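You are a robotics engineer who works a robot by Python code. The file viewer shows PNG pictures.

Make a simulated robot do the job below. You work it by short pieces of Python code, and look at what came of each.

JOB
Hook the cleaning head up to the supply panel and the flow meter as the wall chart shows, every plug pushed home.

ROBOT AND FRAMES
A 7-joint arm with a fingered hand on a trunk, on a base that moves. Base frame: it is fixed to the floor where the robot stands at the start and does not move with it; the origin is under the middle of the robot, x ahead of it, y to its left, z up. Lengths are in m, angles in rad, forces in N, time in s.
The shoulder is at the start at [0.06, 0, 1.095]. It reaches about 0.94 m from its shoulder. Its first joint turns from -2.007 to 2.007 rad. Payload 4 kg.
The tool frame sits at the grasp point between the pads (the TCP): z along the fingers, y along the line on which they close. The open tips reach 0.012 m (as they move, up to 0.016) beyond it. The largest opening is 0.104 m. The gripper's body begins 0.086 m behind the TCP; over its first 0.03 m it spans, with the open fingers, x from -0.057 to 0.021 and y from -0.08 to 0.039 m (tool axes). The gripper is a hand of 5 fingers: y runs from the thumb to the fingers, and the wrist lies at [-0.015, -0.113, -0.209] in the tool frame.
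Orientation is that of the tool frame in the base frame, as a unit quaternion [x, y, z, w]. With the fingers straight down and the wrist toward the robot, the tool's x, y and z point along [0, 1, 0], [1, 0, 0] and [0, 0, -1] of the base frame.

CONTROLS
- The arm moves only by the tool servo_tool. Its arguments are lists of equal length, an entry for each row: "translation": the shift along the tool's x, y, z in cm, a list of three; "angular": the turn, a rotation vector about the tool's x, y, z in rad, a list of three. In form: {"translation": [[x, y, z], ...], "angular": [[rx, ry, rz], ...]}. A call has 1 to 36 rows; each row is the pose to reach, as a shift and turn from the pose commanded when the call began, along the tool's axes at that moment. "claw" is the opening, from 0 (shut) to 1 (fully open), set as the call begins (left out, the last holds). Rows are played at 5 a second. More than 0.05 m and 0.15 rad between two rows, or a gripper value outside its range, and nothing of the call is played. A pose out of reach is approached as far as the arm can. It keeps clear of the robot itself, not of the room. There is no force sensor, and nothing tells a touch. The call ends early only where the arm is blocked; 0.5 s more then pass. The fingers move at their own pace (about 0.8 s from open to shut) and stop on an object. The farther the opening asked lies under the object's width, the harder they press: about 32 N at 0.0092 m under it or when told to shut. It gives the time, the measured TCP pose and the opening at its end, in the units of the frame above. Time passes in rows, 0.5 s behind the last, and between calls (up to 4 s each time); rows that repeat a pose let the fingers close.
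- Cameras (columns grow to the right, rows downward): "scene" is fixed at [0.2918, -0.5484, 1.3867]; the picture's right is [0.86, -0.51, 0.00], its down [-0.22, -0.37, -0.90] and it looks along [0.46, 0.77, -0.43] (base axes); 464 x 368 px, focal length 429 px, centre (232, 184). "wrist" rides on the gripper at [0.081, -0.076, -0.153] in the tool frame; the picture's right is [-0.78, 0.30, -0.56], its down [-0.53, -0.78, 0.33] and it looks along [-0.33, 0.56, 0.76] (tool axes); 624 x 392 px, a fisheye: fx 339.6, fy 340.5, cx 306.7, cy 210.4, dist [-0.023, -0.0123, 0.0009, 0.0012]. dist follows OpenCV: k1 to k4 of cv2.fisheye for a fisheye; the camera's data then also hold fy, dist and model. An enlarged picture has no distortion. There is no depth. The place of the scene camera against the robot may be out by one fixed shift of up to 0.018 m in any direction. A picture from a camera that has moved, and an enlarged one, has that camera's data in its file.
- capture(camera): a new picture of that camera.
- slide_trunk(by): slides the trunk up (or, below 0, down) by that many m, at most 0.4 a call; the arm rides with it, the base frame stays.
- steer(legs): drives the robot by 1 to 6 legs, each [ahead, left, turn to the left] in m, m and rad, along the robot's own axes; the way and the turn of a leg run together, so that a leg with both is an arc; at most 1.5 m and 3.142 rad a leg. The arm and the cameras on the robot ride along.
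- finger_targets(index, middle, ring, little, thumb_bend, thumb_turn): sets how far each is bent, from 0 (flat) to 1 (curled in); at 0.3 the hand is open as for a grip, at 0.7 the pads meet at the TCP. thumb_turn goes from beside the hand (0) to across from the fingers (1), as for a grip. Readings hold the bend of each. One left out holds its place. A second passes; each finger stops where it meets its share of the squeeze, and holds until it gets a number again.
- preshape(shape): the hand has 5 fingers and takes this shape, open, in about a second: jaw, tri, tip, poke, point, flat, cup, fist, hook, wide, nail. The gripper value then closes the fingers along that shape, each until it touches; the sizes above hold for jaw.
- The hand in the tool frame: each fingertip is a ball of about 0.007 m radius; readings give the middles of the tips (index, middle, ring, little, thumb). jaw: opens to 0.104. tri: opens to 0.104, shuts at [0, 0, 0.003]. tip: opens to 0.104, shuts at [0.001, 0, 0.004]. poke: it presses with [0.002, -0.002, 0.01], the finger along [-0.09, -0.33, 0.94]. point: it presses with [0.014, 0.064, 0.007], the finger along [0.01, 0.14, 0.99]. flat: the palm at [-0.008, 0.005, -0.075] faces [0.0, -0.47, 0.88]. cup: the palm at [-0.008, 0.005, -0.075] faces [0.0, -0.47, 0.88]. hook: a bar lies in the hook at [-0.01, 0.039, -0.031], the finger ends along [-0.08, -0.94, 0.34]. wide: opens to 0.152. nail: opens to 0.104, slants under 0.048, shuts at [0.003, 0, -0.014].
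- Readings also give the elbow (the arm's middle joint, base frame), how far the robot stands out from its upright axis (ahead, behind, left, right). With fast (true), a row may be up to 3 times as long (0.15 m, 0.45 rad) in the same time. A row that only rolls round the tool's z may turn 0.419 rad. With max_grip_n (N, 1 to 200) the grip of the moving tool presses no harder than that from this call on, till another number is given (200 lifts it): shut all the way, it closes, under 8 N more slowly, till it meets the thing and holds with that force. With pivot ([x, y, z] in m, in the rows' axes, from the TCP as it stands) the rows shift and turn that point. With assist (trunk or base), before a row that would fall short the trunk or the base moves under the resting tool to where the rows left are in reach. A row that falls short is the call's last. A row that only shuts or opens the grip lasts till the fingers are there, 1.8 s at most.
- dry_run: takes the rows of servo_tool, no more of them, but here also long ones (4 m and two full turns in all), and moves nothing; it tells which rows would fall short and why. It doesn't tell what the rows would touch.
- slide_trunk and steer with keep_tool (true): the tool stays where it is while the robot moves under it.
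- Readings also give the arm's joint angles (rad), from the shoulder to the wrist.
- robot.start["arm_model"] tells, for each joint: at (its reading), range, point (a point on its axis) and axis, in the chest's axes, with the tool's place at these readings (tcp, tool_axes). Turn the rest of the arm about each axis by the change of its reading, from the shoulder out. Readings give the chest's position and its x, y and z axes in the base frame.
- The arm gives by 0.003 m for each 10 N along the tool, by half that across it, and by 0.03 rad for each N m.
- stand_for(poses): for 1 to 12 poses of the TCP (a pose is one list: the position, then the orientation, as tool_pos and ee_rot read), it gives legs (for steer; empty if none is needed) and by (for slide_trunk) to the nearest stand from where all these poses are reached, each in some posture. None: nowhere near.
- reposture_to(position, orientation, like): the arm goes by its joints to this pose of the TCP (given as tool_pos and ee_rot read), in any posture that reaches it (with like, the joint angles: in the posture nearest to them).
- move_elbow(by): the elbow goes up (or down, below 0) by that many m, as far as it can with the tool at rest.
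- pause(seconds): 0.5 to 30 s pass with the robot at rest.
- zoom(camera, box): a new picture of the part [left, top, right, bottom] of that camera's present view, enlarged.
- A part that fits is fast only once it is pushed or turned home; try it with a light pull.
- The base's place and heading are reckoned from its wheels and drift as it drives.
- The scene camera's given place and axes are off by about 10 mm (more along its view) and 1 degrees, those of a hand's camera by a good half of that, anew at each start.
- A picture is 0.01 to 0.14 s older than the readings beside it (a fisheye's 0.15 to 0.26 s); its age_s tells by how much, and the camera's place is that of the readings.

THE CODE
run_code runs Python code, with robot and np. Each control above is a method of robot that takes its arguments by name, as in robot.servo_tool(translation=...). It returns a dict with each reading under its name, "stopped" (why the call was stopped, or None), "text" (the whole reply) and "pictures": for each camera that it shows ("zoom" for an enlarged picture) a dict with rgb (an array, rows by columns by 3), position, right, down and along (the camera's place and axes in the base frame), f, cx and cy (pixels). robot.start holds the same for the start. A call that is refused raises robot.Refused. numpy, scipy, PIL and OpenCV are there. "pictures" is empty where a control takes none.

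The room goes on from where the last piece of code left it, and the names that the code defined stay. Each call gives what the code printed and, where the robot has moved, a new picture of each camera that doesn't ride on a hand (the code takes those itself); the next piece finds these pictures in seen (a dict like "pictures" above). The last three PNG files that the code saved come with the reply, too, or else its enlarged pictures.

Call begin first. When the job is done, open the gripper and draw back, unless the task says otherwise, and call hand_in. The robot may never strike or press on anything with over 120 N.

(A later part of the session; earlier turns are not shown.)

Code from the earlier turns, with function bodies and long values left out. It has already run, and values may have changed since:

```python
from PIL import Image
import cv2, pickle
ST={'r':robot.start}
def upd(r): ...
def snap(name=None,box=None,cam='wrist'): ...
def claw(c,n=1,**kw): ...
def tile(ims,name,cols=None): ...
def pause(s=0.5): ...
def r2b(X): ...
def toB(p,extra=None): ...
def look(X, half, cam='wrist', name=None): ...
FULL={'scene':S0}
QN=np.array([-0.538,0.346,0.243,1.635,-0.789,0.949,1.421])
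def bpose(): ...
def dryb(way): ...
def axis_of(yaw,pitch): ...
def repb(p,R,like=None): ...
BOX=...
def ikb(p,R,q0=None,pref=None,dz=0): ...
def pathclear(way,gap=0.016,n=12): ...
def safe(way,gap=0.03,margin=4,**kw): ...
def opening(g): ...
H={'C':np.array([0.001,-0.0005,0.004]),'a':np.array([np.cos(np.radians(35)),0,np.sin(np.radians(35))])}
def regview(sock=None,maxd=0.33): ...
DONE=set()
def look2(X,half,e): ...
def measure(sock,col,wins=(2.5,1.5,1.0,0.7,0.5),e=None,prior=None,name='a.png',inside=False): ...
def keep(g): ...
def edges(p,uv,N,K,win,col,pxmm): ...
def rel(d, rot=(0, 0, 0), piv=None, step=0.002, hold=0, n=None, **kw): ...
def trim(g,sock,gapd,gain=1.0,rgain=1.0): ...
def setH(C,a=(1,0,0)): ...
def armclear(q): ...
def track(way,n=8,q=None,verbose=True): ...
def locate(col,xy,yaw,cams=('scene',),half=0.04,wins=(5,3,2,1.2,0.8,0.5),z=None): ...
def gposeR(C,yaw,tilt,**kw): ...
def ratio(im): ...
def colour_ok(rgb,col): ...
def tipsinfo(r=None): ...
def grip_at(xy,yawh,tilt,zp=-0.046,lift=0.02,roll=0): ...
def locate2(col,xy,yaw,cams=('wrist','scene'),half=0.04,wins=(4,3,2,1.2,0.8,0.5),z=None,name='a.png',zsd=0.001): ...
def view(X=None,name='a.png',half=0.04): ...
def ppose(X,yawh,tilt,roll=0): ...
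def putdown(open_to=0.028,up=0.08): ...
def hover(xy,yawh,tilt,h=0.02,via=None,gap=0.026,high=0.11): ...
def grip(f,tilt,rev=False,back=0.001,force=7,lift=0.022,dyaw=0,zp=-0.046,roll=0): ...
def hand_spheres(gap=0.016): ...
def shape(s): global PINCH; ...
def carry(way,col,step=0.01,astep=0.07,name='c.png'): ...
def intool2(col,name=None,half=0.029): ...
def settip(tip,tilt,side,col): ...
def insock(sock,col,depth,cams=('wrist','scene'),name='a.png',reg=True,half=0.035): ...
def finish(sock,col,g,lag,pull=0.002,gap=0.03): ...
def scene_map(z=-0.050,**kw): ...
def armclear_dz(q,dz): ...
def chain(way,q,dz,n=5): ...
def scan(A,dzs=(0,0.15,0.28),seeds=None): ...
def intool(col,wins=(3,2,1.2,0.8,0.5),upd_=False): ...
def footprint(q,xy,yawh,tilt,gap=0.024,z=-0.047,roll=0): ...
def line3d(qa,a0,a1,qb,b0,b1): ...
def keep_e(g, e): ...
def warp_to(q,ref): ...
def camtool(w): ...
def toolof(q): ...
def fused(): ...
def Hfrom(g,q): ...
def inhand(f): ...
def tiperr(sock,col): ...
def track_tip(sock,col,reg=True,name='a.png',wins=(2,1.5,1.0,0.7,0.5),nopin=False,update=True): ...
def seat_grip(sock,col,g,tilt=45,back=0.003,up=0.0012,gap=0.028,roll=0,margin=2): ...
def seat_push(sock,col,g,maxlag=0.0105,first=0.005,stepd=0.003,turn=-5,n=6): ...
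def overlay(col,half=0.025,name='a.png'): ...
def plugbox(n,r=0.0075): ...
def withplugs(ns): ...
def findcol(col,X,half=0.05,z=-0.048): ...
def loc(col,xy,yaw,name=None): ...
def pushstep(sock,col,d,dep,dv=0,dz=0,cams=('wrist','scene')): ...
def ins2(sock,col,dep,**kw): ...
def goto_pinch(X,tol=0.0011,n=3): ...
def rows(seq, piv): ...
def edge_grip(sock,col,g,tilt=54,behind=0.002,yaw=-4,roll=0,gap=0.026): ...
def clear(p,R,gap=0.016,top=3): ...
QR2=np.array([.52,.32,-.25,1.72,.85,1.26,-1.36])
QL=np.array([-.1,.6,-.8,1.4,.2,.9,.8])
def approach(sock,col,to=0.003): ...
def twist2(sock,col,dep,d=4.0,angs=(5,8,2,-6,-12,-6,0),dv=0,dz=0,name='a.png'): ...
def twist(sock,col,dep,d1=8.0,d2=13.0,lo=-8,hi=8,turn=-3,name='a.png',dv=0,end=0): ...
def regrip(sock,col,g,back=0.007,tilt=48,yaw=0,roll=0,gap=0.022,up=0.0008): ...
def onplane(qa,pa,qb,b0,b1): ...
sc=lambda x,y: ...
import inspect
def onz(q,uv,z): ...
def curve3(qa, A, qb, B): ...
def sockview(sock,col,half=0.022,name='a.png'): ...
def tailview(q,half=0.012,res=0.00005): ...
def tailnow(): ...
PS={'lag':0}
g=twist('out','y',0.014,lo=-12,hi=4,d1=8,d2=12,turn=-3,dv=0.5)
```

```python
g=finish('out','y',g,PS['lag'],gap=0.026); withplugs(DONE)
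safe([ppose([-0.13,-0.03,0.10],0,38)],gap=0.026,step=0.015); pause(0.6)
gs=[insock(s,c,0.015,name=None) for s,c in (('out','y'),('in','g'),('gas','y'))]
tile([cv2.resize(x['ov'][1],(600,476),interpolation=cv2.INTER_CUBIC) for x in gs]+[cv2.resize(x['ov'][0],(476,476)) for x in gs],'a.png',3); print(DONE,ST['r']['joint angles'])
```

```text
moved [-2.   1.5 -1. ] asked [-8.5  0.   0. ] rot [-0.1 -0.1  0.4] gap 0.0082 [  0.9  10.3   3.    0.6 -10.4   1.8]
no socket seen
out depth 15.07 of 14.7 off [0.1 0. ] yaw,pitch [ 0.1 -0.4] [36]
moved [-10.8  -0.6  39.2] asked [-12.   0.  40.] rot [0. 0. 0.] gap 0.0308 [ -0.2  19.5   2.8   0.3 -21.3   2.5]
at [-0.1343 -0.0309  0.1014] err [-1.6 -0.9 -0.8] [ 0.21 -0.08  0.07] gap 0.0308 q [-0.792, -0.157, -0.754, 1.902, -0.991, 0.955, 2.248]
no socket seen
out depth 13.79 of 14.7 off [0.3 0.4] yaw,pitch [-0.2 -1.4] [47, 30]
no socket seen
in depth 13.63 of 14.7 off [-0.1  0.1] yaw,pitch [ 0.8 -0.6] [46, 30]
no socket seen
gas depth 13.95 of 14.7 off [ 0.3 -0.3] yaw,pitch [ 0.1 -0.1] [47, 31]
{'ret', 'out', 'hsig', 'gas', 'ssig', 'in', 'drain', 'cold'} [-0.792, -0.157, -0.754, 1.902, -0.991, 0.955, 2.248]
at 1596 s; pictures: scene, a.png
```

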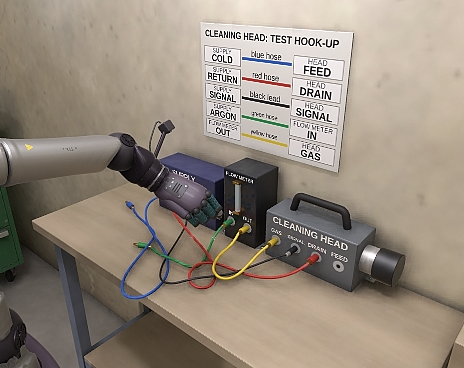

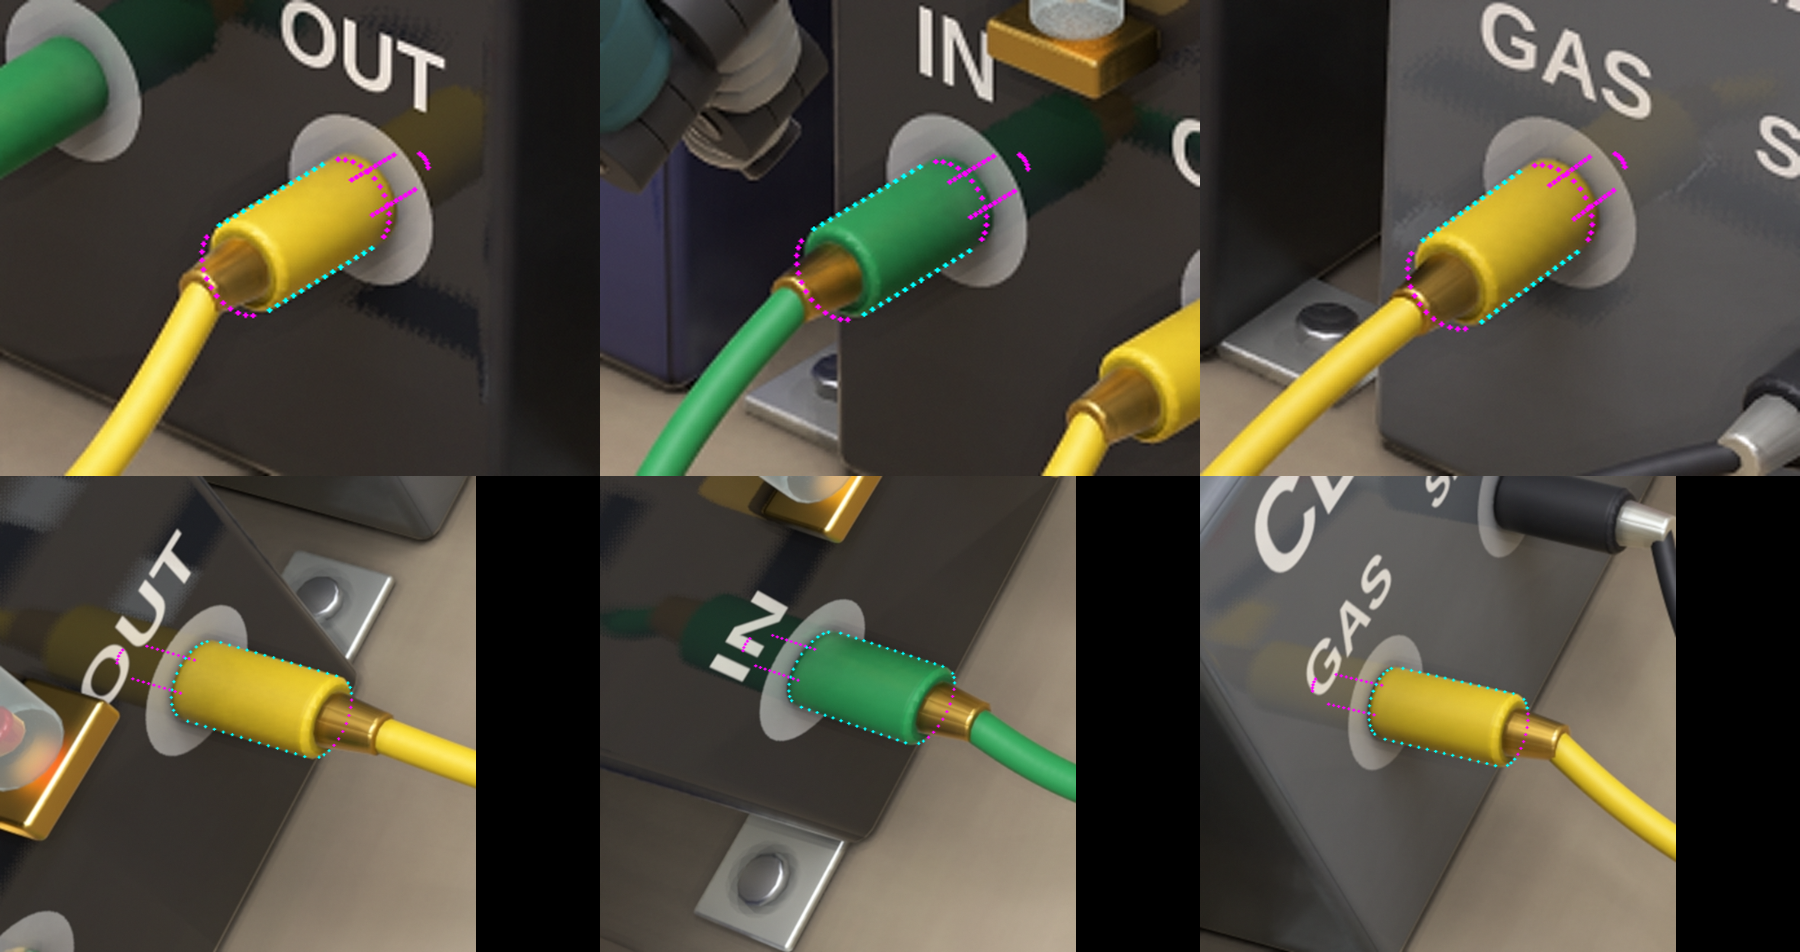

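```python
m=scene_map(v0=-0.40,v1=0.50,res=0.0006); Image.fromarray(m).save('m.png')
print(BOX); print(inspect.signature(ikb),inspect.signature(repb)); 
for n in ['QK','QR2','QL','QG']: print(n,globals().get(n))
print('shoulder',toB({'position':np.array([0.06,0,1.095]),'right':np.eye(3)[0],'down':np.eye(3)[1],'along':np.eye(3)[2]}) if False else '')
way=[ppose([-0.16,0.12,0.15],20,25),ppose([-0.12,0.33,0.12],60,16),ppose([-0.07,0.38,0.03],75,16)]
print(dryb(way),pathclear(way,0.026))
```

```text
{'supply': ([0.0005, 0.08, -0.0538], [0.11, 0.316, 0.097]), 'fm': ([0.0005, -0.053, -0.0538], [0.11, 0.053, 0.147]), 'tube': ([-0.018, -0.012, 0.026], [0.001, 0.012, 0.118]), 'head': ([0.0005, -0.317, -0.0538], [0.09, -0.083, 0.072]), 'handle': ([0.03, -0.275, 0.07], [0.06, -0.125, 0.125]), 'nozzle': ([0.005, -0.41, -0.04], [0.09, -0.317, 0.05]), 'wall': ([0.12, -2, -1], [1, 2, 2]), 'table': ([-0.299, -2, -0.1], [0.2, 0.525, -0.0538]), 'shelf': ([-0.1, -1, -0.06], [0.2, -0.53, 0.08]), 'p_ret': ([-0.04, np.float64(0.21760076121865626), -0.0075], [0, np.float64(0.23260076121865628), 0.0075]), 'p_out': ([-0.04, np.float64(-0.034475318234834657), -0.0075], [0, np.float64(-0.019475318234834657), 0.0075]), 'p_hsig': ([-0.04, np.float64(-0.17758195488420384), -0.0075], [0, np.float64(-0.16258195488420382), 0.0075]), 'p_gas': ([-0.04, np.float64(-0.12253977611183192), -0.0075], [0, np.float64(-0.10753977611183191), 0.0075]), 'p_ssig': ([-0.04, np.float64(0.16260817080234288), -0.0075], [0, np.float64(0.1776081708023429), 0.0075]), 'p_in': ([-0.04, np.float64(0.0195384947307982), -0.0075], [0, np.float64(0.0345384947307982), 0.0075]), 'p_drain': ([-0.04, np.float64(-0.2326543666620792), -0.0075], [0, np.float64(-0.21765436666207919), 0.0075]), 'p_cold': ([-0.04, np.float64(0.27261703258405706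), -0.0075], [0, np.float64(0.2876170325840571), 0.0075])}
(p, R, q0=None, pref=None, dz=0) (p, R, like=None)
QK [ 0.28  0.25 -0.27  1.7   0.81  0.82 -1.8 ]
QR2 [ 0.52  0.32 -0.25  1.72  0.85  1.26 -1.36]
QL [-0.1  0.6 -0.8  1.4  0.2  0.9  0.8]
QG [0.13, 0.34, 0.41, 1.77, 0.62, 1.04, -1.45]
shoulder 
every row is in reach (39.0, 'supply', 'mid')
at 1596 s; pictures: scene, m.png
```

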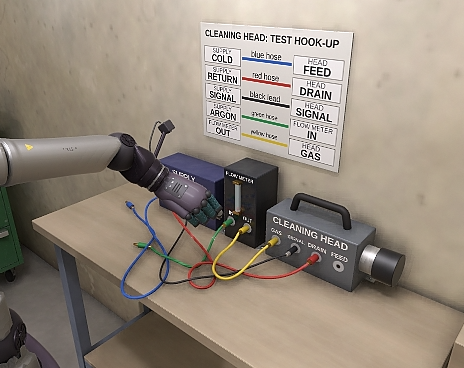

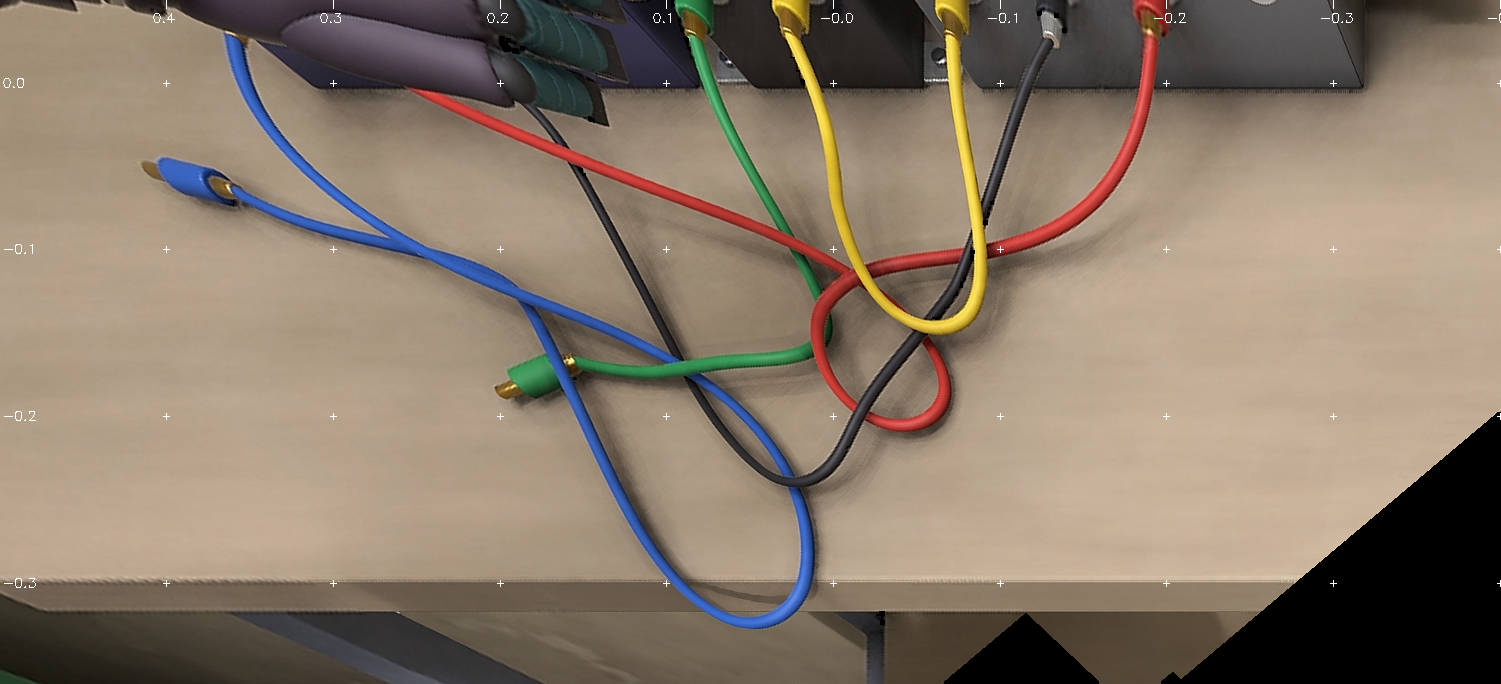

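```python
safe([ppose([-0.19,0.10,0.12],20,22)],gap=0.026,step=0.025); shape('nail'); claw(opening(0.028),2,max_grip_n=200)
safe([ppose([-0.17,0.17,0.08],40,16)],gap=0.028,step=0.025); pause(0.6)
FULL['wrist']=snap('w.png'); qw=look(np.array([-0.13,0.19,-0.047]),0.10,'wrist','a.png'); qs=look(np.array([-0.13,0.19,-0.047]),0.12,'scene','s.png')
```

```text
Traceback (most recent call last):
  File "code270", line 2, in <module>
    safe([ppose([-0.19,0.10,0.12],20,22)],gap=0.026,step=0.025); shape('nail'); claw(opening(0.028),2,max_grip_n=200)
    ~~~~^^^^^^^^^^^^^^^^^^^^^^^^^^^^^^^^^^^^^^^^^^^^^^^^^^^^^^^
  File "code29", line 12, in safe
    if c[0]<margin or not d.startswith('every'): raise Exception('not going: %s %s'%(c,d))
                                                 ^^^^^^^^^^^^^^^^^^^^^^^^^^^^^^^^^^^^^^^^^
Exception: not going: (113.2, 'tube', 'index') would fall short: row 1, 2 (row 1: the arm would meet the robot's body; short by 0.007 m and 0.017 rad; another posture of the arm reaches the last pose; with assist the robot looks for a place from which the rows are in reach)
at 1596 s; pictures: scene
```

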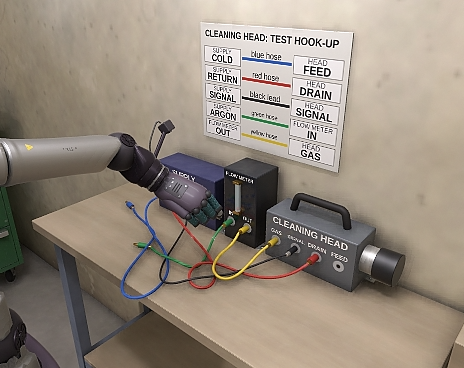

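```python
print('robot axis in bench',r2b(np.array([0.1604,0.146,0.8207])) if 'r2b' in globals() else None)
plan=[([-0.2,-0.05,0.18],20,20),([-0.17,0.17,0.10],45,16),([-0.10,0.34,0.08],70,16),([-0.06,0.385,-0.046],78,16),([-0.15,0.35,0.08],70,16),([-0.27,0.2,0.13],65,16),([-0.31,0.03,0.14],60,16),([-0.29,-0.14,0.1],40,16),([-0.2,-0.26,0.04],15,16),([-0.04,-0.28,0.0],3,16)]
for Q in (QN,QL,QR2,np.array([0.4,0.0,0.3,1.8,-0.3,0.8,0.8])):
    q=np.array(Q); print('seed',Q)
    for X,y,t in plan:
        res=ikb(*ppose(X,y,t),q,q); q=res[0]; print('  ',X,y,np.round(q,2),np.round(res[1],4))
```

```text
robot axis in bench [-0.6425  0.0979 -0.0129]
seed [-0.538  0.346  0.243  1.635 -0.789  0.949  1.421]
   [-0.2, -0.05, 0.18] 20 [-0.17 -0.25 -0.33  1.67 -0.53  1.13  1.25] 0.0001
   [-0.17, 0.17, 0.1] 45 [-0.4  -0.16 -0.04  1.82 -0.57  1.02  1.42] 0.0
   [-0.1, 0.34, 0.08] 70 [-0.47  0.17  0.09  1.55 -0.48  0.86  1.21] 0.0001
   [-0.06, 0.385, -0.046] 78 [-0.5   0.42  0.06  1.6  -0.57  0.54  1.26] 0.0001
   [-0.15, 0.35, 0.08] 70 [-0.55  0.07  0.1   1.66 -0.53  0.89  1.31] 0.0
   [-0.27, 0.2, 0.13] 65 [-0.5  -0.31 -0.03  1.96 -0.41  1.07  1.08] 0.0732
   [-0.31, 0.03, 0.14] 60 [ 0.04 -0.31 -0.22  2.01 -0.09  1.09  0.37] 0.1488
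   [-0.29, -0.14, 0.1] 40 [ 0.21 -0.31 -0.51  1.91 -0.02  0.84  0.22] 0.0073
   [-0.2, -0.26, 0.04] 15 [ 0.23  0.16 -0.6   1.7  -0.02  0.61  0.62] 0.0001
   [-0.04, -0.28, 0.0] 3 [ 0.14  0.65 -0.65  1.23  0.01  0.76  1.04] 0.0001
seed [-0.1  0.6 -0.8  1.4  0.2  0.9  0.8]
   [-0.2, -0.05, 0.18] 20 [-0.08 -0.24 -0.27  1.67 -0.5   1.12  1.22] 0.0002
   [-0.17, 0.17, 0.1] 45 [-0.31 -0.16  0.03  1.82 -0.55  1.02  1.41] 0.0001
   [-0.1, 0.34, 0.08] 70 [-0.41  0.17  0.16  1.55 -0.5   0.87  1.22] 0.0001
   [-0.06, 0.385, -0.046] 78 [-0.45  0.43  0.13  1.6  -0.62  0.55  1.29] 0.0001
   [-0.15, 0.35, 0.08] 70 [-0.49  0.07  0.16  1.66 -0.53  0.89  1.32] 0.0
   [-0.27, 0.2, 0.13] 65 [-0.46 -0.31 -0.01  1.96 -0.39  1.07  1.07] 0.0732
   [-0.31, 0.03, 0.14] 60 [ 0.05 -0.31 -0.21  2.01 -0.08  1.08  0.36] 0.1478
   [-0.29, -0.14, 0.1] 40 [ 0.22 -0.31 -0.5   1.91 -0.01  0.84  0.21] 0.0064
   [-0.2, -0.26, 0.04] 15 [ 0.23  0.16 -0.6   1.7  -0.02  0.61  0.62] 0.0001
   [-0.04, -0.28, 0.0] 3 [ 0.14  0.65 -0.65  1.23  0.01  0.76  1.04] 0.0001
seed [ 0.52  0.32 -0.25  1.72  0.85  1.26 -1.36]
   [-0.2, -0.05, 0.18] 20 [ 1.21 -0.31  0.67  1.67  0.01  1.03  0.84] 0.007
   [-0.17, 0.17, 0.1] 45 [ 0.86 -0.31  0.94  1.82 -0.12  0.92  1.06] 0.0057
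   [-0.1, 0.34, 0.08] 70 [ 1.67 -0.31  1.96  1.55  0.07  0.8   0.83] 0.0111
   [-0.06, 0.385, -0.046] 78 [ 1.95 -0.31  2.34  1.63  0.28  0.48  0.62] 0.1179
   [-0.15, 0.35, 0.08] 70 [ 1.68 -0.11  2.26  1.66 -0.39  0.85  1.21] 0.0002
   [-0.27, 0.2, 0.13] 65 [ 1.63  0.63  2.57  1.95 -0.93  1.41  1.52] 0.0156
   [-0.31, 0.03, 0.14] 60 [ 1.95  0.98  2.57  1.98 -0.95  1.54  1.17] 0.0357
   [-0.29, -0.14, 0.1] 40 [ 1.95  1.19  2.4   1.91 -1.33  1.61  1.16] 0.0002
   [-0.2, -0.26, 0.04] 15 [ 1.73  1.16  1.99  1.7  -1.69  1.54  1.46] 0.0001
   [-0.04, -0.28, 0.0] 3 [ 1.19  1.19  1.7   1.23 -1.91  1.57  1.63] 0.0001
seed [ 0.4  0.   0.3  1.8 -0.3  0.8  0.8]
   [-0.2, -0.05, 0.18] 20 [ 0.54 -0.24  0.21  1.67 -0.29  1.06  1.07] 0.0
   [-0.17, 0.17, 0.1] 45 [ 0.33 -0.19  0.58  1.82 -0.39  0.96  1.28] 0.0001
   [-0.1, 0.34, 0.08] 70 [ 0.02  0.21  0.68  1.55 -0.65  0.92  1.32] 0.0001
   [-0.06, 0.385, -0.046] 78 [-0.13  0.48  0.57  1.6  -0.92  0.65  1.48] 0.0001
   [-0.15, 0.35, 0.08] 70 [-0.09  0.08  0.6   1.66 -0.59  0.91  1.36] 0.0001
   [-0.27, 0.2, 0.13] 65 [-0.24 -0.31  0.13  1.96 -0.26  1.03  0.95] 0.077
   [-0.31, 0.03, 0.14] 60 [ 0.17 -0.31 -0.16  2.01  0.01  1.08  0.28] 0.1415
   [-0.29, -0.14, 0.1] 40 [ 0.31 -0.31 -0.44  1.91  0.04  0.84  0.17] 0.0
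   [-0.2, -0.26, 0.04] 15 [ 0.28  0.16 -0.54  1.7  -0.04  0.61  0.64] 0.0001
   [-0.04, -0.28, 0.0] 3 [ 0.17  0.64 -0.6   1.23 -0.04  0.76  1.06] 0.0001
at 1596 s; pictures: none, as the robot has not moved
```

```python
plan=[([-0.17,0.17,0.10],45,16),([-0.10,0.34,0.08],70,16),([-0.06,0.385,-0.046],78,16),([-0.15,0.35,0.06],60,16),([-0.26,0.22,0.10],35,16),([-0.31,0.03,0.12],20,16),([-0.29,-0.14,0.1],10,16),([-0.2,-0.26,0.04],5,16),([-0.04,-0.28,0.0],3,16)]
for dz in (0,0.1,0.2):
    q=np.array([0.0,0.0,0.2,1.8,-0.4,0.9,1.2]); print('dz',dz)
    for X,y,t in plan:
        res=ikb(*ppose(X,y,t),q,q,dz); q=res[0]; print('  ',X,y,np.round(q,2),np.round(res[1],4))
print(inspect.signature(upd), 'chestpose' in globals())
```

```text
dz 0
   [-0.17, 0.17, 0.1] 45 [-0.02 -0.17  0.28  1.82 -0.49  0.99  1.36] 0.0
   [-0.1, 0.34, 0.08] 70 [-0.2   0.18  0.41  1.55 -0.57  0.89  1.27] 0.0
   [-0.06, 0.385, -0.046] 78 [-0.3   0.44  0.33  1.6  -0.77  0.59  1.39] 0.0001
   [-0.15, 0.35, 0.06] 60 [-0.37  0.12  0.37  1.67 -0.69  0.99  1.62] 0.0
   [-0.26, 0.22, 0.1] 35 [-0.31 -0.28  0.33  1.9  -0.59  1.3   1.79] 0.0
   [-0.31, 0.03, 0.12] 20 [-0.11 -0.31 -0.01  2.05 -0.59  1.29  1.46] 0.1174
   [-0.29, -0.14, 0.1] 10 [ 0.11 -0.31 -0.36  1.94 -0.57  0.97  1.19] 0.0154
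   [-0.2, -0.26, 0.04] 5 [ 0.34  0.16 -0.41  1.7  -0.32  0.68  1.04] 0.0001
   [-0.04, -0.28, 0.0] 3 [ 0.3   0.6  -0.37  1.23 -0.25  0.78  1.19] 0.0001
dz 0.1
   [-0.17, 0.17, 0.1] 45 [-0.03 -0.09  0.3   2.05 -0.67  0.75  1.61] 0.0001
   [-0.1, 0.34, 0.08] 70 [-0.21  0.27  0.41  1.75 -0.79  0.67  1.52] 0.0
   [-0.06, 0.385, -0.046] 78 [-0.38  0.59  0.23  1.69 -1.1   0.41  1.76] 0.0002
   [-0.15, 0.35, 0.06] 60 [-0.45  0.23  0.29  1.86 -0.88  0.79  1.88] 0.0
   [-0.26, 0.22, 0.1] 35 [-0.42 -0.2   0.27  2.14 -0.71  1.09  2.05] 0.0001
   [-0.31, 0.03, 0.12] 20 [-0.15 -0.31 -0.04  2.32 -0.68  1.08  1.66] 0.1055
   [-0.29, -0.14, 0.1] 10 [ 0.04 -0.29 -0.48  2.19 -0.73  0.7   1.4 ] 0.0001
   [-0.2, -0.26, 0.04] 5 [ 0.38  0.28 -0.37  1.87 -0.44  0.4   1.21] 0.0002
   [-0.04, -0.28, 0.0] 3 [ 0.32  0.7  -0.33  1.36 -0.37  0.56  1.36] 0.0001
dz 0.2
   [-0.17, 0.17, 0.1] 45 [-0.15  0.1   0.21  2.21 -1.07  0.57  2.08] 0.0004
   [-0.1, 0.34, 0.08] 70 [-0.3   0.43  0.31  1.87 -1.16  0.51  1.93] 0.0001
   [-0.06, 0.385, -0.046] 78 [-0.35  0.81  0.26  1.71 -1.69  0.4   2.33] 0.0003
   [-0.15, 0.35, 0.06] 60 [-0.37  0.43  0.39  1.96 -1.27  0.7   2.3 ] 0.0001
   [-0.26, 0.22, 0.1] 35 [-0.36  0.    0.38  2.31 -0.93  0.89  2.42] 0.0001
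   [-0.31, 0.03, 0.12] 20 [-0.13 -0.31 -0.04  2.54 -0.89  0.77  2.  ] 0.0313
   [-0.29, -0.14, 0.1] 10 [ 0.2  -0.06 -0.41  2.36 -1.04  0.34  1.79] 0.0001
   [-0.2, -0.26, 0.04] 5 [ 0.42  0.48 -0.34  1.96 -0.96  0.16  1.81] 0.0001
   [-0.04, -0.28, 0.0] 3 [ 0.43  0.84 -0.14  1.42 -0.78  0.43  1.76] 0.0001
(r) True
at 1596 s; pictures: none, as the robot has not moved
```

```python
safe([ppose([-0.15,-0.06,0.17],5,30)],gap=0.026,step=0.025)
B=ppose([-0.15,-0.06,0.19],20,18); Q=np.array([0.2,-0.1,0.05,1.6,-0.4,1.1,1.2]); q1=ikb(*B,Q,Q); print(q1)
repb(*B,like=q1[0]); print(ST['r']['joint angles'],bpose()[0])
shape('nail'); claw(opening(0.028),2,max_grip_n=200)
safe([ppose([-0.16,0.17,0.08],40,16)],gap=0.028,step=0.025); pause(0.6)
FULL['wrist']=snap('w.png'); qw=look(np.array([-0.13,0.19,-0.047]),0.10,'wrist','a.png'); qs=look(np.array([-0.13,0.19,-0.047]),0.12,'scene','s.png')
```

```text
at [-0.1513 -0.0585  0.1737] err [1.1 1.7 1.1] [0.05 0.19 0.05] gap 0.0308 q [-0.838, -0.213, -0.836, 1.66, -0.826, 1.15, 1.791]
(array([ 0.2435, -0.0648,  0.001 ,  1.4884, -0.4096,  1.1322,  1.1441]), np.float64(1.988084314744586e-05), np.float64(0.24932135462931648))
repost None [0.6755, 0.1467, 1.0272] [0.166, -0.066, -0.075, 1.487, -0.41, 1.134, 1.145]
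[0.166, -0.066, -0.075, 1.487, -0.41, 1.134, 1.145] [-0.1524 -0.0607  0.1936]
at [-0.1576  0.1702  0.0653] err [ 1.2 -0.4  0.1] [-0.18  0.05 -0.02] gap 0.0265 q [-0.066, -0.087, 0.283, 1.862, -0.609, 0.969, 1.567]
at 1607 s; pictures: scene, w.png, a.png, s.png
```

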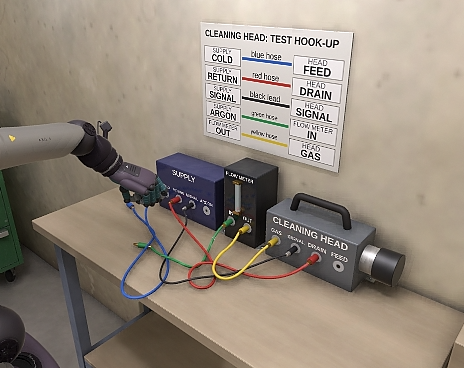

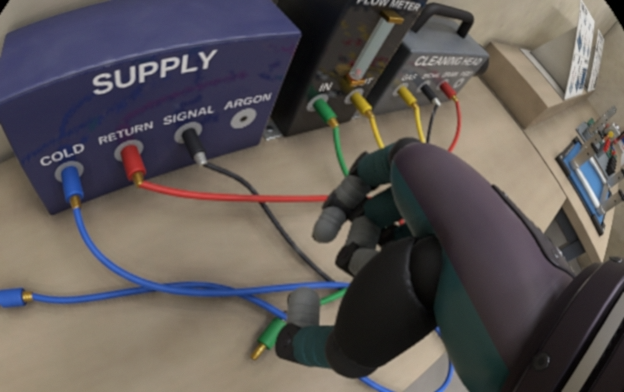

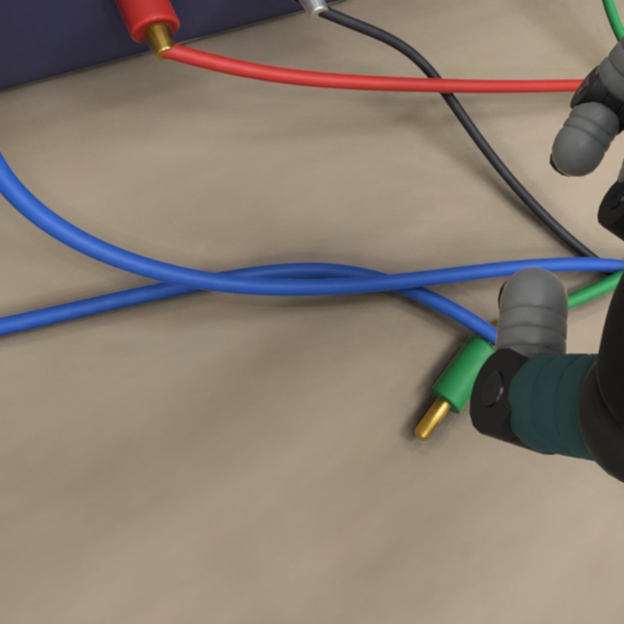

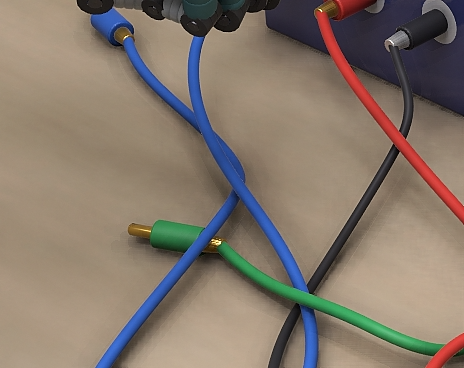

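```python
safe([ppose([-0.12,0.32,0.08],65,16),ppose([-0.075,0.375,0.03],74,16)],gap=0.028,step=0.025); pause(0.6)
snap('w.png'); f=loc('b',np.array([-0.06,0.385]),70,name='a.png')
yw=np.degrees(f['yaw']); xy=f['C'][:2]-0.004*axis_of(f['yaw'],0)[:2]
for dy in (0,5,10): print(dy,clear(*ppose(np.r_[xy,-0.047],yw+dy,16),0.028,7))
```

```text
at [-0.0752  0.3771  0.0135] err [-0.9  0.9 -1.7] [-0.09 -0.05 -0.3 ] gap 0.0265 q [-0.188, 0.353, 0.497, 1.564, -0.761, 0.77, 1.41]
blob [-0.0625  0.3733] 81.92886824624415
plug [-0.0631  0.3743 -0.0466] [76.1  0. ] [61] [ 0. -0.]
0 [(-0.4, 'table', 'index'), (-0.0, 'table', 'thumb'), (6.4, 'table', 'mid'), (7.2, 'table', 'ring'), (14.8, 'table', 'little'), (15.1, 'p_cold', 'little'), (20.7, 'p_cold', 'ring')]
5 [(-0.4, 'table', 'index'), (-0.0, 'table', 'thumb'), (6.4, 'table', 'mid'), (7.2, 'table', 'ring'), (11.5, 'p_cold', 'little'), (14.8, 'table', 'little'), (21.1, 'p_cold', 'ring')]
10 [(-0.4, 'table', 'index'), (-0.0, 'table', 'thumb'), (6.4, 'table', 'mid'), (7.2, 'table', 'ring'), (9.7, 'p_cold', 'little'), (14.8, 'table', 'little'), (22.0, 'p_cold', 'ring')]
at 1610 s; pictures: scene, w.png, a.png
```

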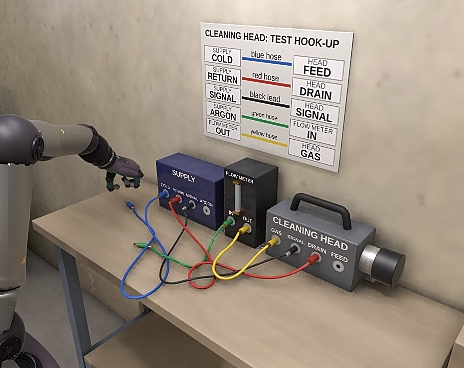

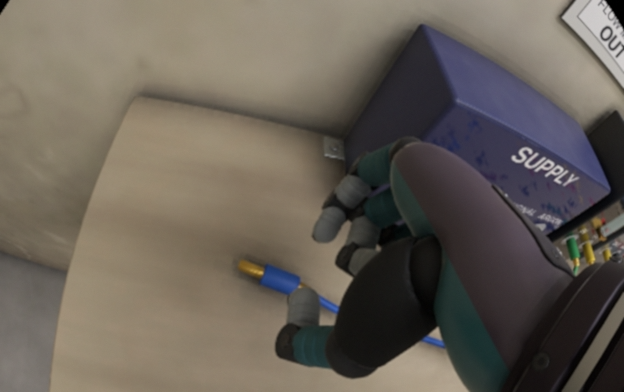

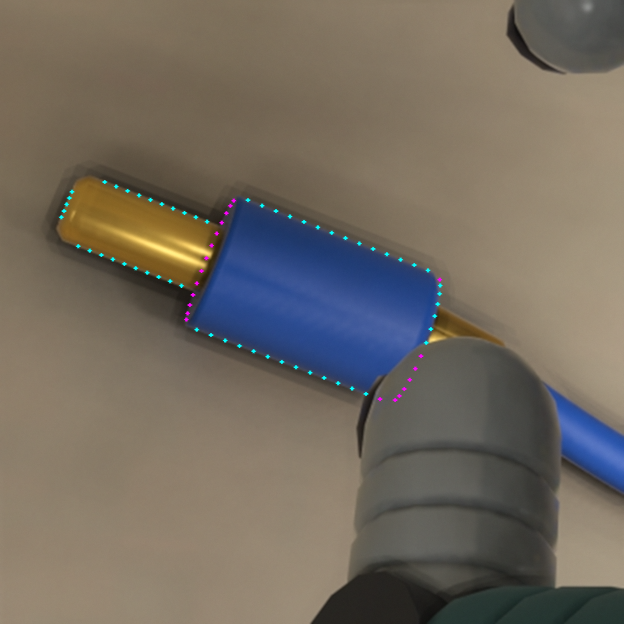

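```python
hover(xy,yw+3,16,h=0.018,gap=0.028,high=0.05)
f=locate2('b',f['C'][:2],yw,cams=('wrist',),half=0.035,name=None)
grip(f,16,back=0.004,force=9,lift=0.022,dyaw=3,zp=-0.047)
g=intool2('b',name='a.png'); snap('w.png');
```

```text
at [-0.0607  0.3706 -0.0439] err [ 2.8 -1.1 -1.1] [-0.21 -0.    0.29] gap 0.0265 q [-0.173, 0.431, 0.457, 1.628, -0.813, 0.59, 1.375]
plug [-0.0631  0.3751 -0.0466] [76.3  0.2] [61] [-0.  0.]
at [-0.0667  0.374  -0.0528] err [-3.1  1.6  1. ] [-0.21 -0.    0.09] gap 0.0265 q [-0.192, 0.435, 0.44, 1.651, -0.838, 0.569, 1.414]
moved [ 2.9 -0.4 -7.7] asked [ 1.8 -0.9 -9.5] rot [0. 0. 0.] gap 0.0273 [  2.1  21.2 -14.2   2.4 -22.1 -14.9]
closed gap 0.0103 tips [  3.    9.8 -14.3   3.2 -15.6 -14.9] [-0.0631  0.3735 -0.0609]
moved [-0.9 -1.4 21.3] asked [ 0.  0. 22.] rot [-0.1  0.2 -0.1] gap 0.0098 [  3.4  12.2 -13.1   3.2 -15.9 -15.2]
lifted gap 0.0098 tips [  3.4  12.2 -13.1   3.2 -15.9 -15.2]
  intool [  6.6   0.7 -13.9] tilt 20.9 side 4.4 tip [35.2  3.  -3. ] [22, 24]
at 1619 s; pictures: scene, a.png, w.png
```

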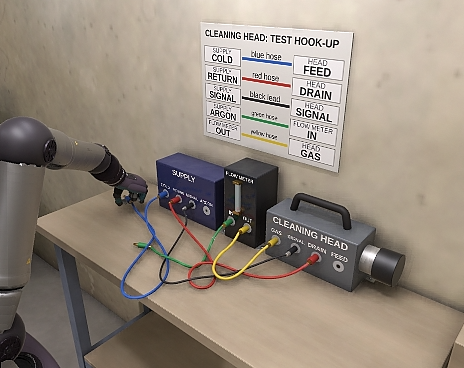

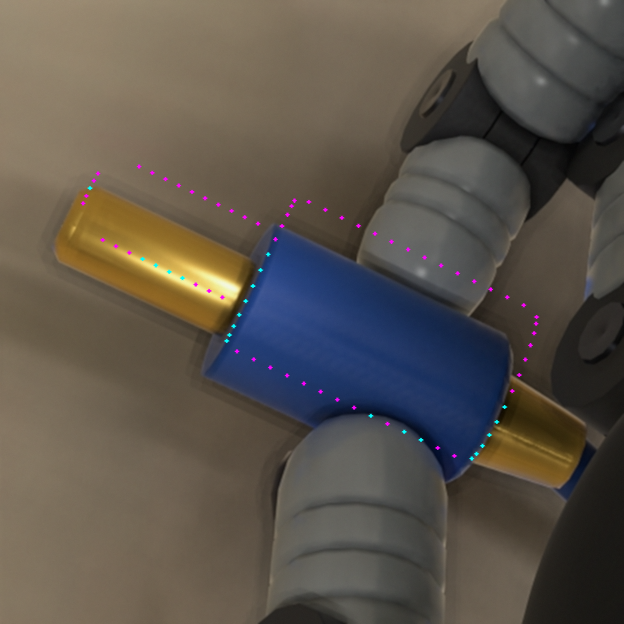

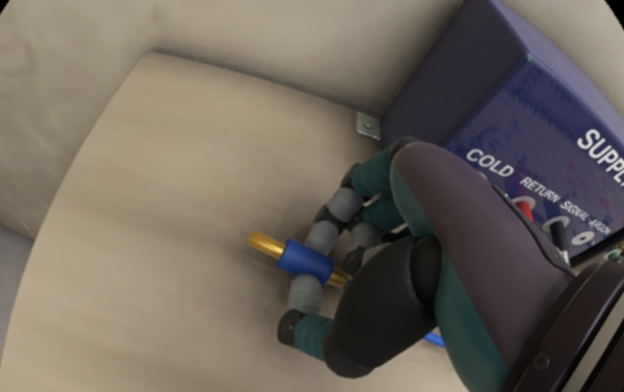

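```python
H['C']=np.array([0.0068,-0.002,-0.0122]); H['a']=np.array([np.cos(0.28),0.04,np.sin(0.28)]); H['a']/=np.linalg.norm(H['a'])
g=intool2('b',name='a.png'); keep(g)
W=[[ppose([-0.11,0.37,0.0],72,16)],[ppose([-0.19,0.33,0.05],55,14)],[ppose([-0.26,0.24,0.08],35,8)],[ppose([-0.30,0.14,0.09],22,2)],[ppose([-0.315,0.03,0.09],15,0)],[ppose([-0.31,-0.08,0.08],10,2)],[ppose([-0.27,-0.19,0.06],5,10)],[ppose([-0.2,-0.26,0.03],0,16)]]
for i in range(len(W)): print(i,dryb(sum(W[:i+1],[])))
```

```text
intool [  6.8  -1.7 -11.2] tilt 12.4 side -0.2 tip [36.8 -1.8 -4.6] [60, 59]
0 every row is in reach
1 every row is in reach
2 every row is in reach
3 every row is in reach
4 every row is in reach
5 every row is in reach
6 every row is in reach
7 every row is in reach
at 1619 s; pictures: scene, a.png
```

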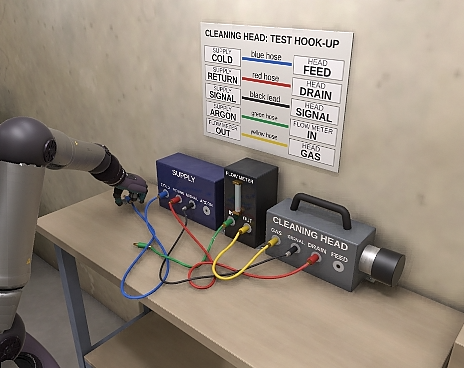

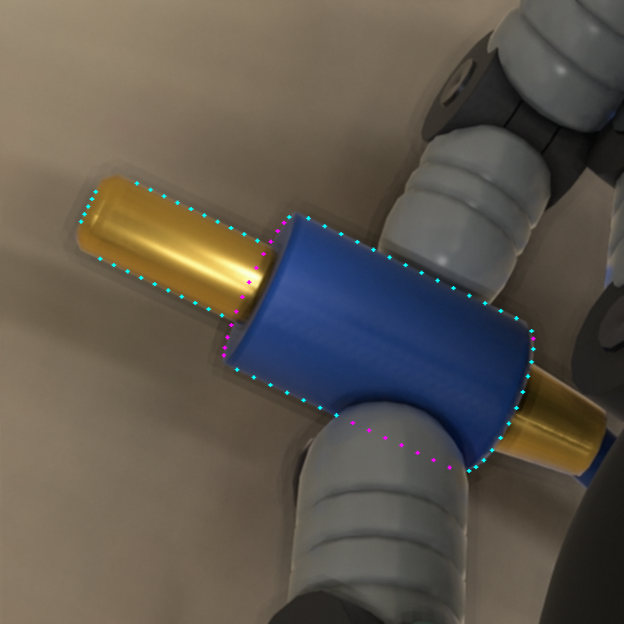

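```python
ok=carry(W[:3],'b',step=0.01,astep=0.06); snap('w.png'); snap('s.png',[60,150,330,365],'scene');
```

```text
intool [  6.5  -1.4 -10.6] tilt 10.3 side -1.5 [58] gap 0.0098 tips [  3.4  12.2 -13.1   3.2 -15.9 -15.2]
  intool [  6.1  -1.1 -10.3] tilt 6.3 side -2.4 [57] gap 0.0093 tips [  3.4  12.2 -13.1   2.7 -15.5 -14.8]
  intool [  6.8  -1.6 -11.5] tilt 4.9 side -0.9 [55] gap 0.0093 tips [  3.4  12.2 -13.1   2.7 -15.5 -14.8]
q [-0.698, -0.134, 0.072, 1.883, -0.658, 1.412, 1.887]
at 1628 s; pictures: scene, c.png, w.png, s.png
```

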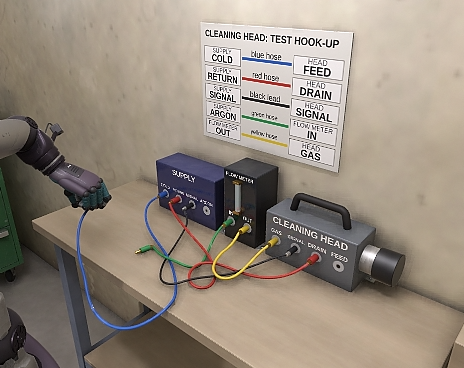

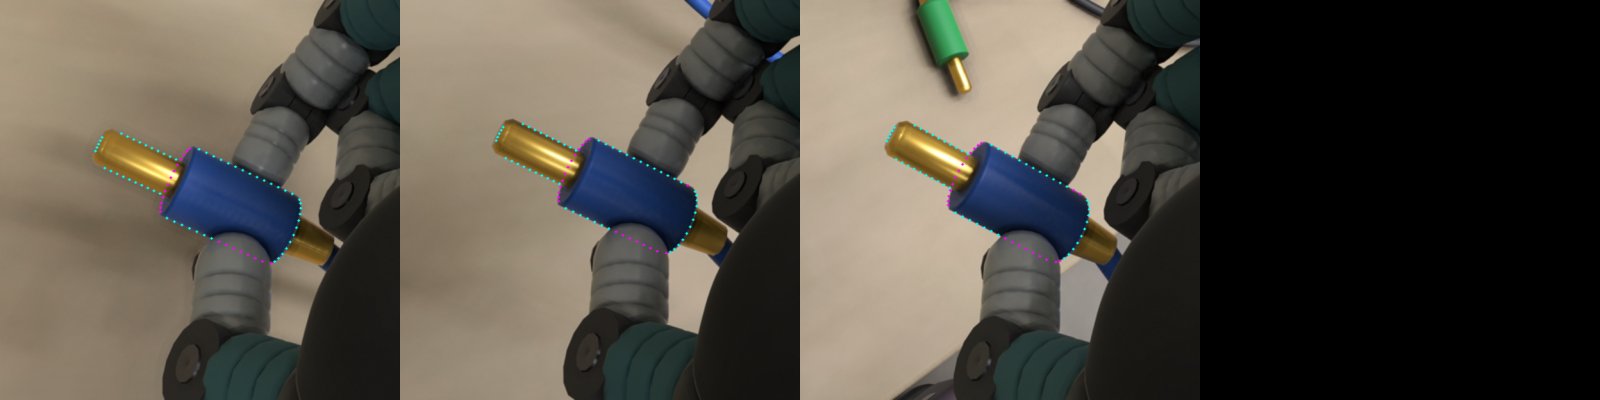

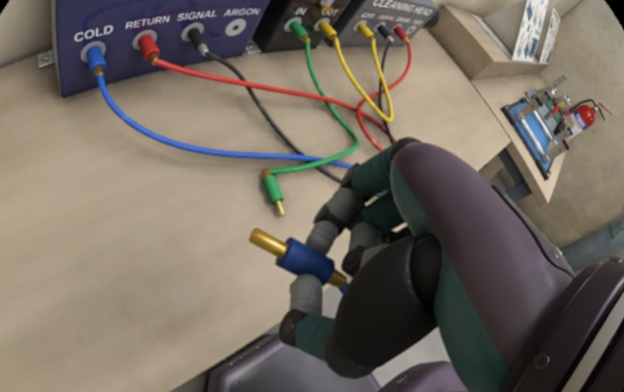

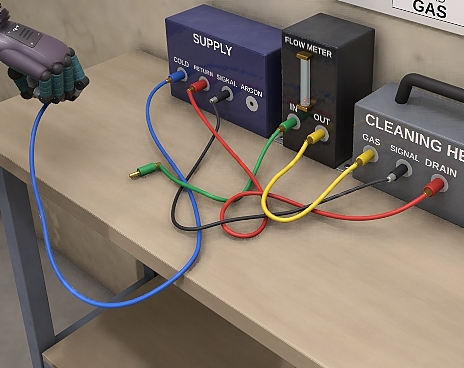

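```python
W2=[[ppose([-0.295,0.14,0.09],22,2),ppose([-0.31,0.03,0.09],15,0)],[ppose([-0.305,-0.08,0.08],10,2),ppose([-0.28,-0.17,0.06],5,6)]]
ok=carry(W2,'b',step=0.012,astep=0.06); snap('w.png'); snap('s.png',[90,150,360,365],'scene');
```

```text
Traceback (most recent call last):
  File "code279", line 3, in <module>
    ok=carry(W2,'b',step=0.012,astep=0.06); snap('w.png'); snap('s.png',[90,150,360,365],'scene');
  File "code62", line 13, in carry
    safe(w,step=step,astep=astep,gap=0.016,quiet=True); pause(0.5); g=intool(col,upd_=True); ovs.append(cv2.resize(g['ov'][0],(400,400),interpolation=cv2.INTER_AREA))
    ~~~~^^^^^^^^^^^^^^^^^^^^^^^^^^^^^^^^^^^^^^^^^^^^^^
  File "code29", line 12, in safe
    if c[0]<margin or not d.startswith('every'): raise Exception('not going: %s %s'%(c,d))
                                                 ^^^^^^^^^^^^^^^^^^^^^^^^^^^^^^^^^^^^^^^^^
Exception: not going: (128.0, 'table', 'index') would fall short: row 3, 4 (row 3: the arm would meet the robot's body; short by 0.048 m and 0.052 rad; another posture of the arm reaches the last pose; with assist the robot looks for a place from which the rows are in reach)
at 1628 s; pictures: scene
```

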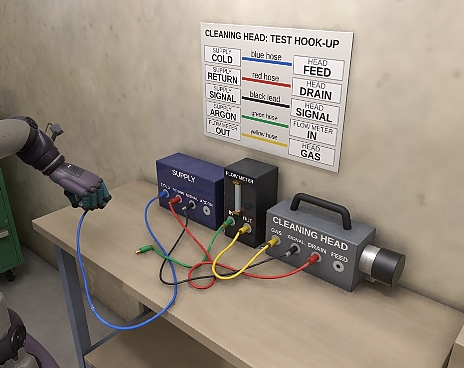

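```python
print(ST['r']['elbow'],ST['r']['joint angles'])
for u,t,z,y in [(-0.31,-8,0.09,15),(-0.29,0,0.09,15),(-0.27,0,0.09,15),(-0.29,-6,0.07,15),(-0.29,0,0.05,15),(-0.30,0,0.04,0),(-0.29,0,0.09,0),(-0.30,-5,0.06,5)]:
    w=[ppose([u+0.012,0.14,z],y+7,t+2),ppose([u,0.03,z],y,t),ppose([u+0.003,-0.08,z-0.01],max(y-5,0),t+2),ppose([-0.27,-0.17,0.05],5,6)]
    print(u,t,z,y,dryb(w)[:110])
```

```text
[0.1935, 0.1273, 1.1654] [-0.698, -0.134, 0.072, 1.883, -0.658, 1.412, 1.887]
-0.31 -8 0.09 15 would fall short: row 4, 5, 6, 7, 8 (row 4: the arm would meet the robot's body; short by 0.057 m and 0.07 rad
-0.29 0 0.09 15 would fall short: row 3, 4, 5, 6, 7 (row 3: the arm would meet the robot's body; short by 0.022 m and 0.017 ra
-0.27 0 0.09 15 would fall short: row 4, 5, 6, 7 (row 4: the arm would meet the robot's body; short by 0.043 m and 0.052 rad; 
-0.29 -6 0.07 15 would fall short: row 4, 5, 6, 7 (row 4: the arm would meet the robot's body; short by 0.032 m and 0.035 rad; 
-0.29 0 0.05 15 would fall short: row 3, 4, 5, 6, 7 (row 3: the arm would meet the robot's body; short by 0.009 m and 0.017 ra
-0.3 0 0.04 0 would fall short: row 4, 5, 6, 7 (row 4: the arm would meet the robot's body; short by 0.013 m and 0.017 rad; 
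-0.29 0 0.09 0 would fall short: row 4, 5, 6, 7 (row 4: the arm would meet the robot's body; short by 0.013 m and 0.017 rad; 
-0.3 -5 0.06 5 would fall short: row 4, 5, 6, 7 (row 4: the arm would meet the robot's body; short by 0.017 m and 0.017 rad;
at 1628 s; pictures: scene
```

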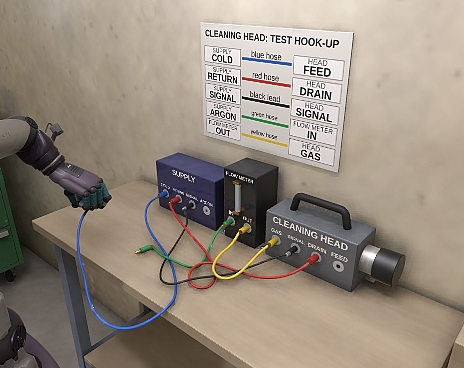

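```python
for u,t,z,y in [(-0.29,0,0.03,0),(-0.29,-5,0.03,0),(-0.28,0,0.04,0),(-0.29,0,0.04,-10),(-0.30,-5,0.03,-10),(-0.27,0,0.05,0),(-0.26,0,0.06,5),(-0.28,-5,0.05,-10)]:
    w=[ppose([u+0.012,0.14,z+0.01],y+10,t+2),ppose([u,0.03,z],y,t),ppose([u+0.003,-0.08,z],y,t+2),ppose([-0.27,-0.17,0.03],0,6)]
    print(u,t,z,y,dryb(w)[:110])
```

```text
-0.29 0 0.03 0 would fall short: row 5, 6, 7 (row 5: the arm would meet the robot's body; short by 0.033 m and 0.017 rad; ano
-0.29 -5 0.03 0 every row is in reach
-0.28 0 0.04 0 would fall short: row 5, 6, 7 (row 5: the arm would meet the robot's body; short by 0.007 m and 0.0 rad; anoth
-0.29 0 0.04 -10 every row is in reach
-0.3 -5 0.03 -10 every row is in reach
-0.27 0 0.05 0 every row is in reach
-0.26 0 0.06 5 would fall short: row 6 (row 6: the arm would meet the robot's body; short by 0.024 m and 0.0 rad; another pos
-0.28 -5 0.05 -10 every row is in reach
at 1628 s; pictures: scene
```

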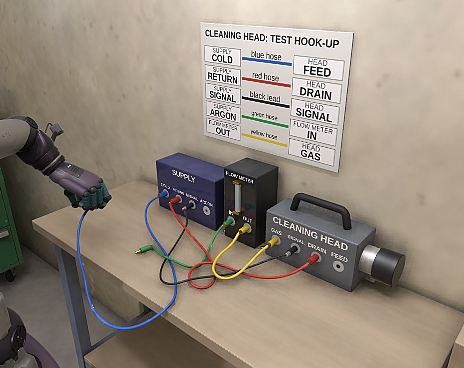

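```python
u,t,z,y=-0.292,-4,0.035,-10
w=[ppose([u+0.012,0.14,z+0.012],y+12,t+2),ppose([u,0.03,z],y,t),ppose([u+0.003,-0.08,z],y,t+2)]
ok=carry([w],'b',step=0.012,astep=0.06); snap('w.png'); snap('s.png',[90,150,360,365],'scene');
```

```text
intool [  6.9  -1.1 -13.6] tilt -16.7 side 5.6 [60] gap 0.0102 tips [  3.4  12.2 -13.1   2.6 -15.4 -14.6]
q [-0.201, -0.087, -0.384, 1.958, -0.703, 1.354, 1.747]
at 1638 s; pictures: scene, c.png, w.png, s.png
```

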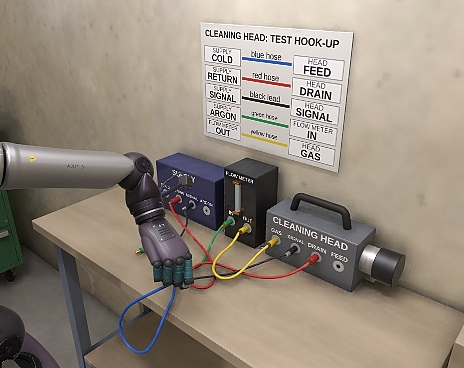

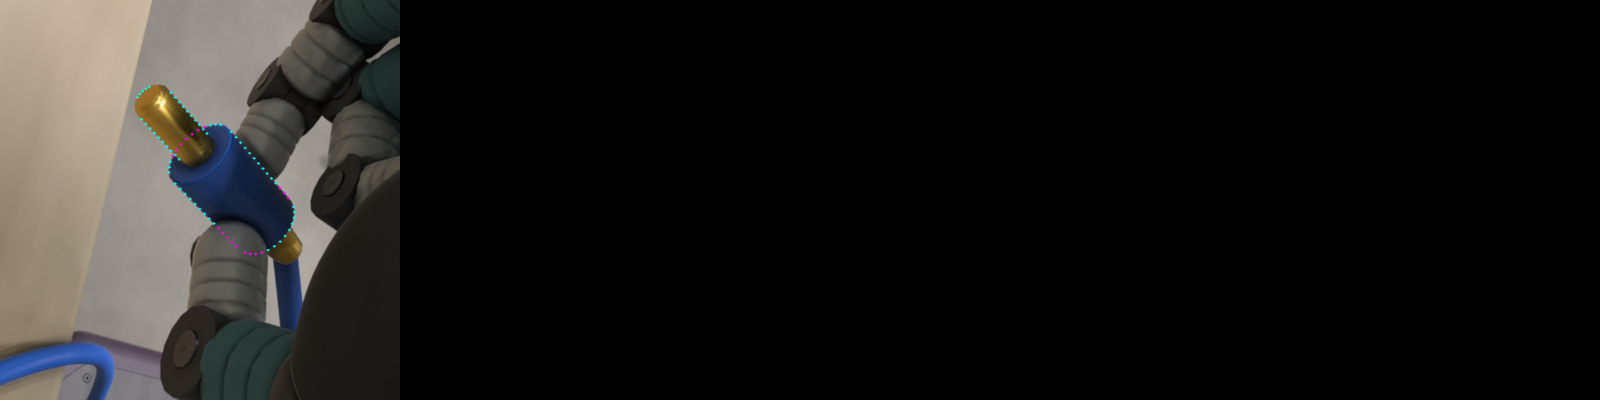

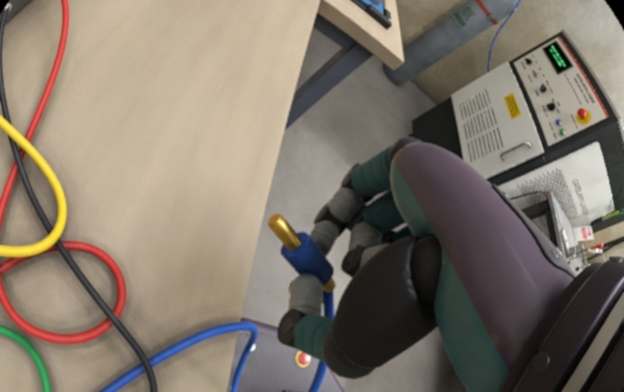

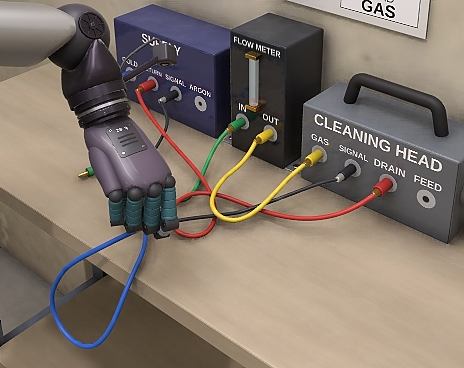

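```python
w=[ppose([-0.26,-0.18,0.03],-15,4),ppose([-0.21,-0.28,0.01],-22,8)]
w2=[ppose([-0.18,-0.37,-0.005],-28,8)]
print(dryb(w+w2),pathclear(w+w2,0.01))
ok=carry([w,w2],'b',step=0.012,astep=0.06); snap('w.png'); snap('s.png',[110,150,400,367],'scene');
```

```text
every row is in reach (41.5, 'table', 'index')
  intool [  7.2  -1.  -14. ] tilt -26.7 side 7.7 [55] gap 0.0097 tips [  4.1  10.8 -12.9   2.6 -15.2 -15. ]
  intool [  7.3  -0.9 -13.6] tilt -23.1 side 7.9 [56] gap 0.0097 tips [  4.1  10.8 -12.9   2.6 -15.2 -15. ]
q [0.358, 0.67, -0.579, 1.216, -0.265, 1.035, 1.426]
at 1648 s; pictures: scene, c.png, w.png, s.png
```

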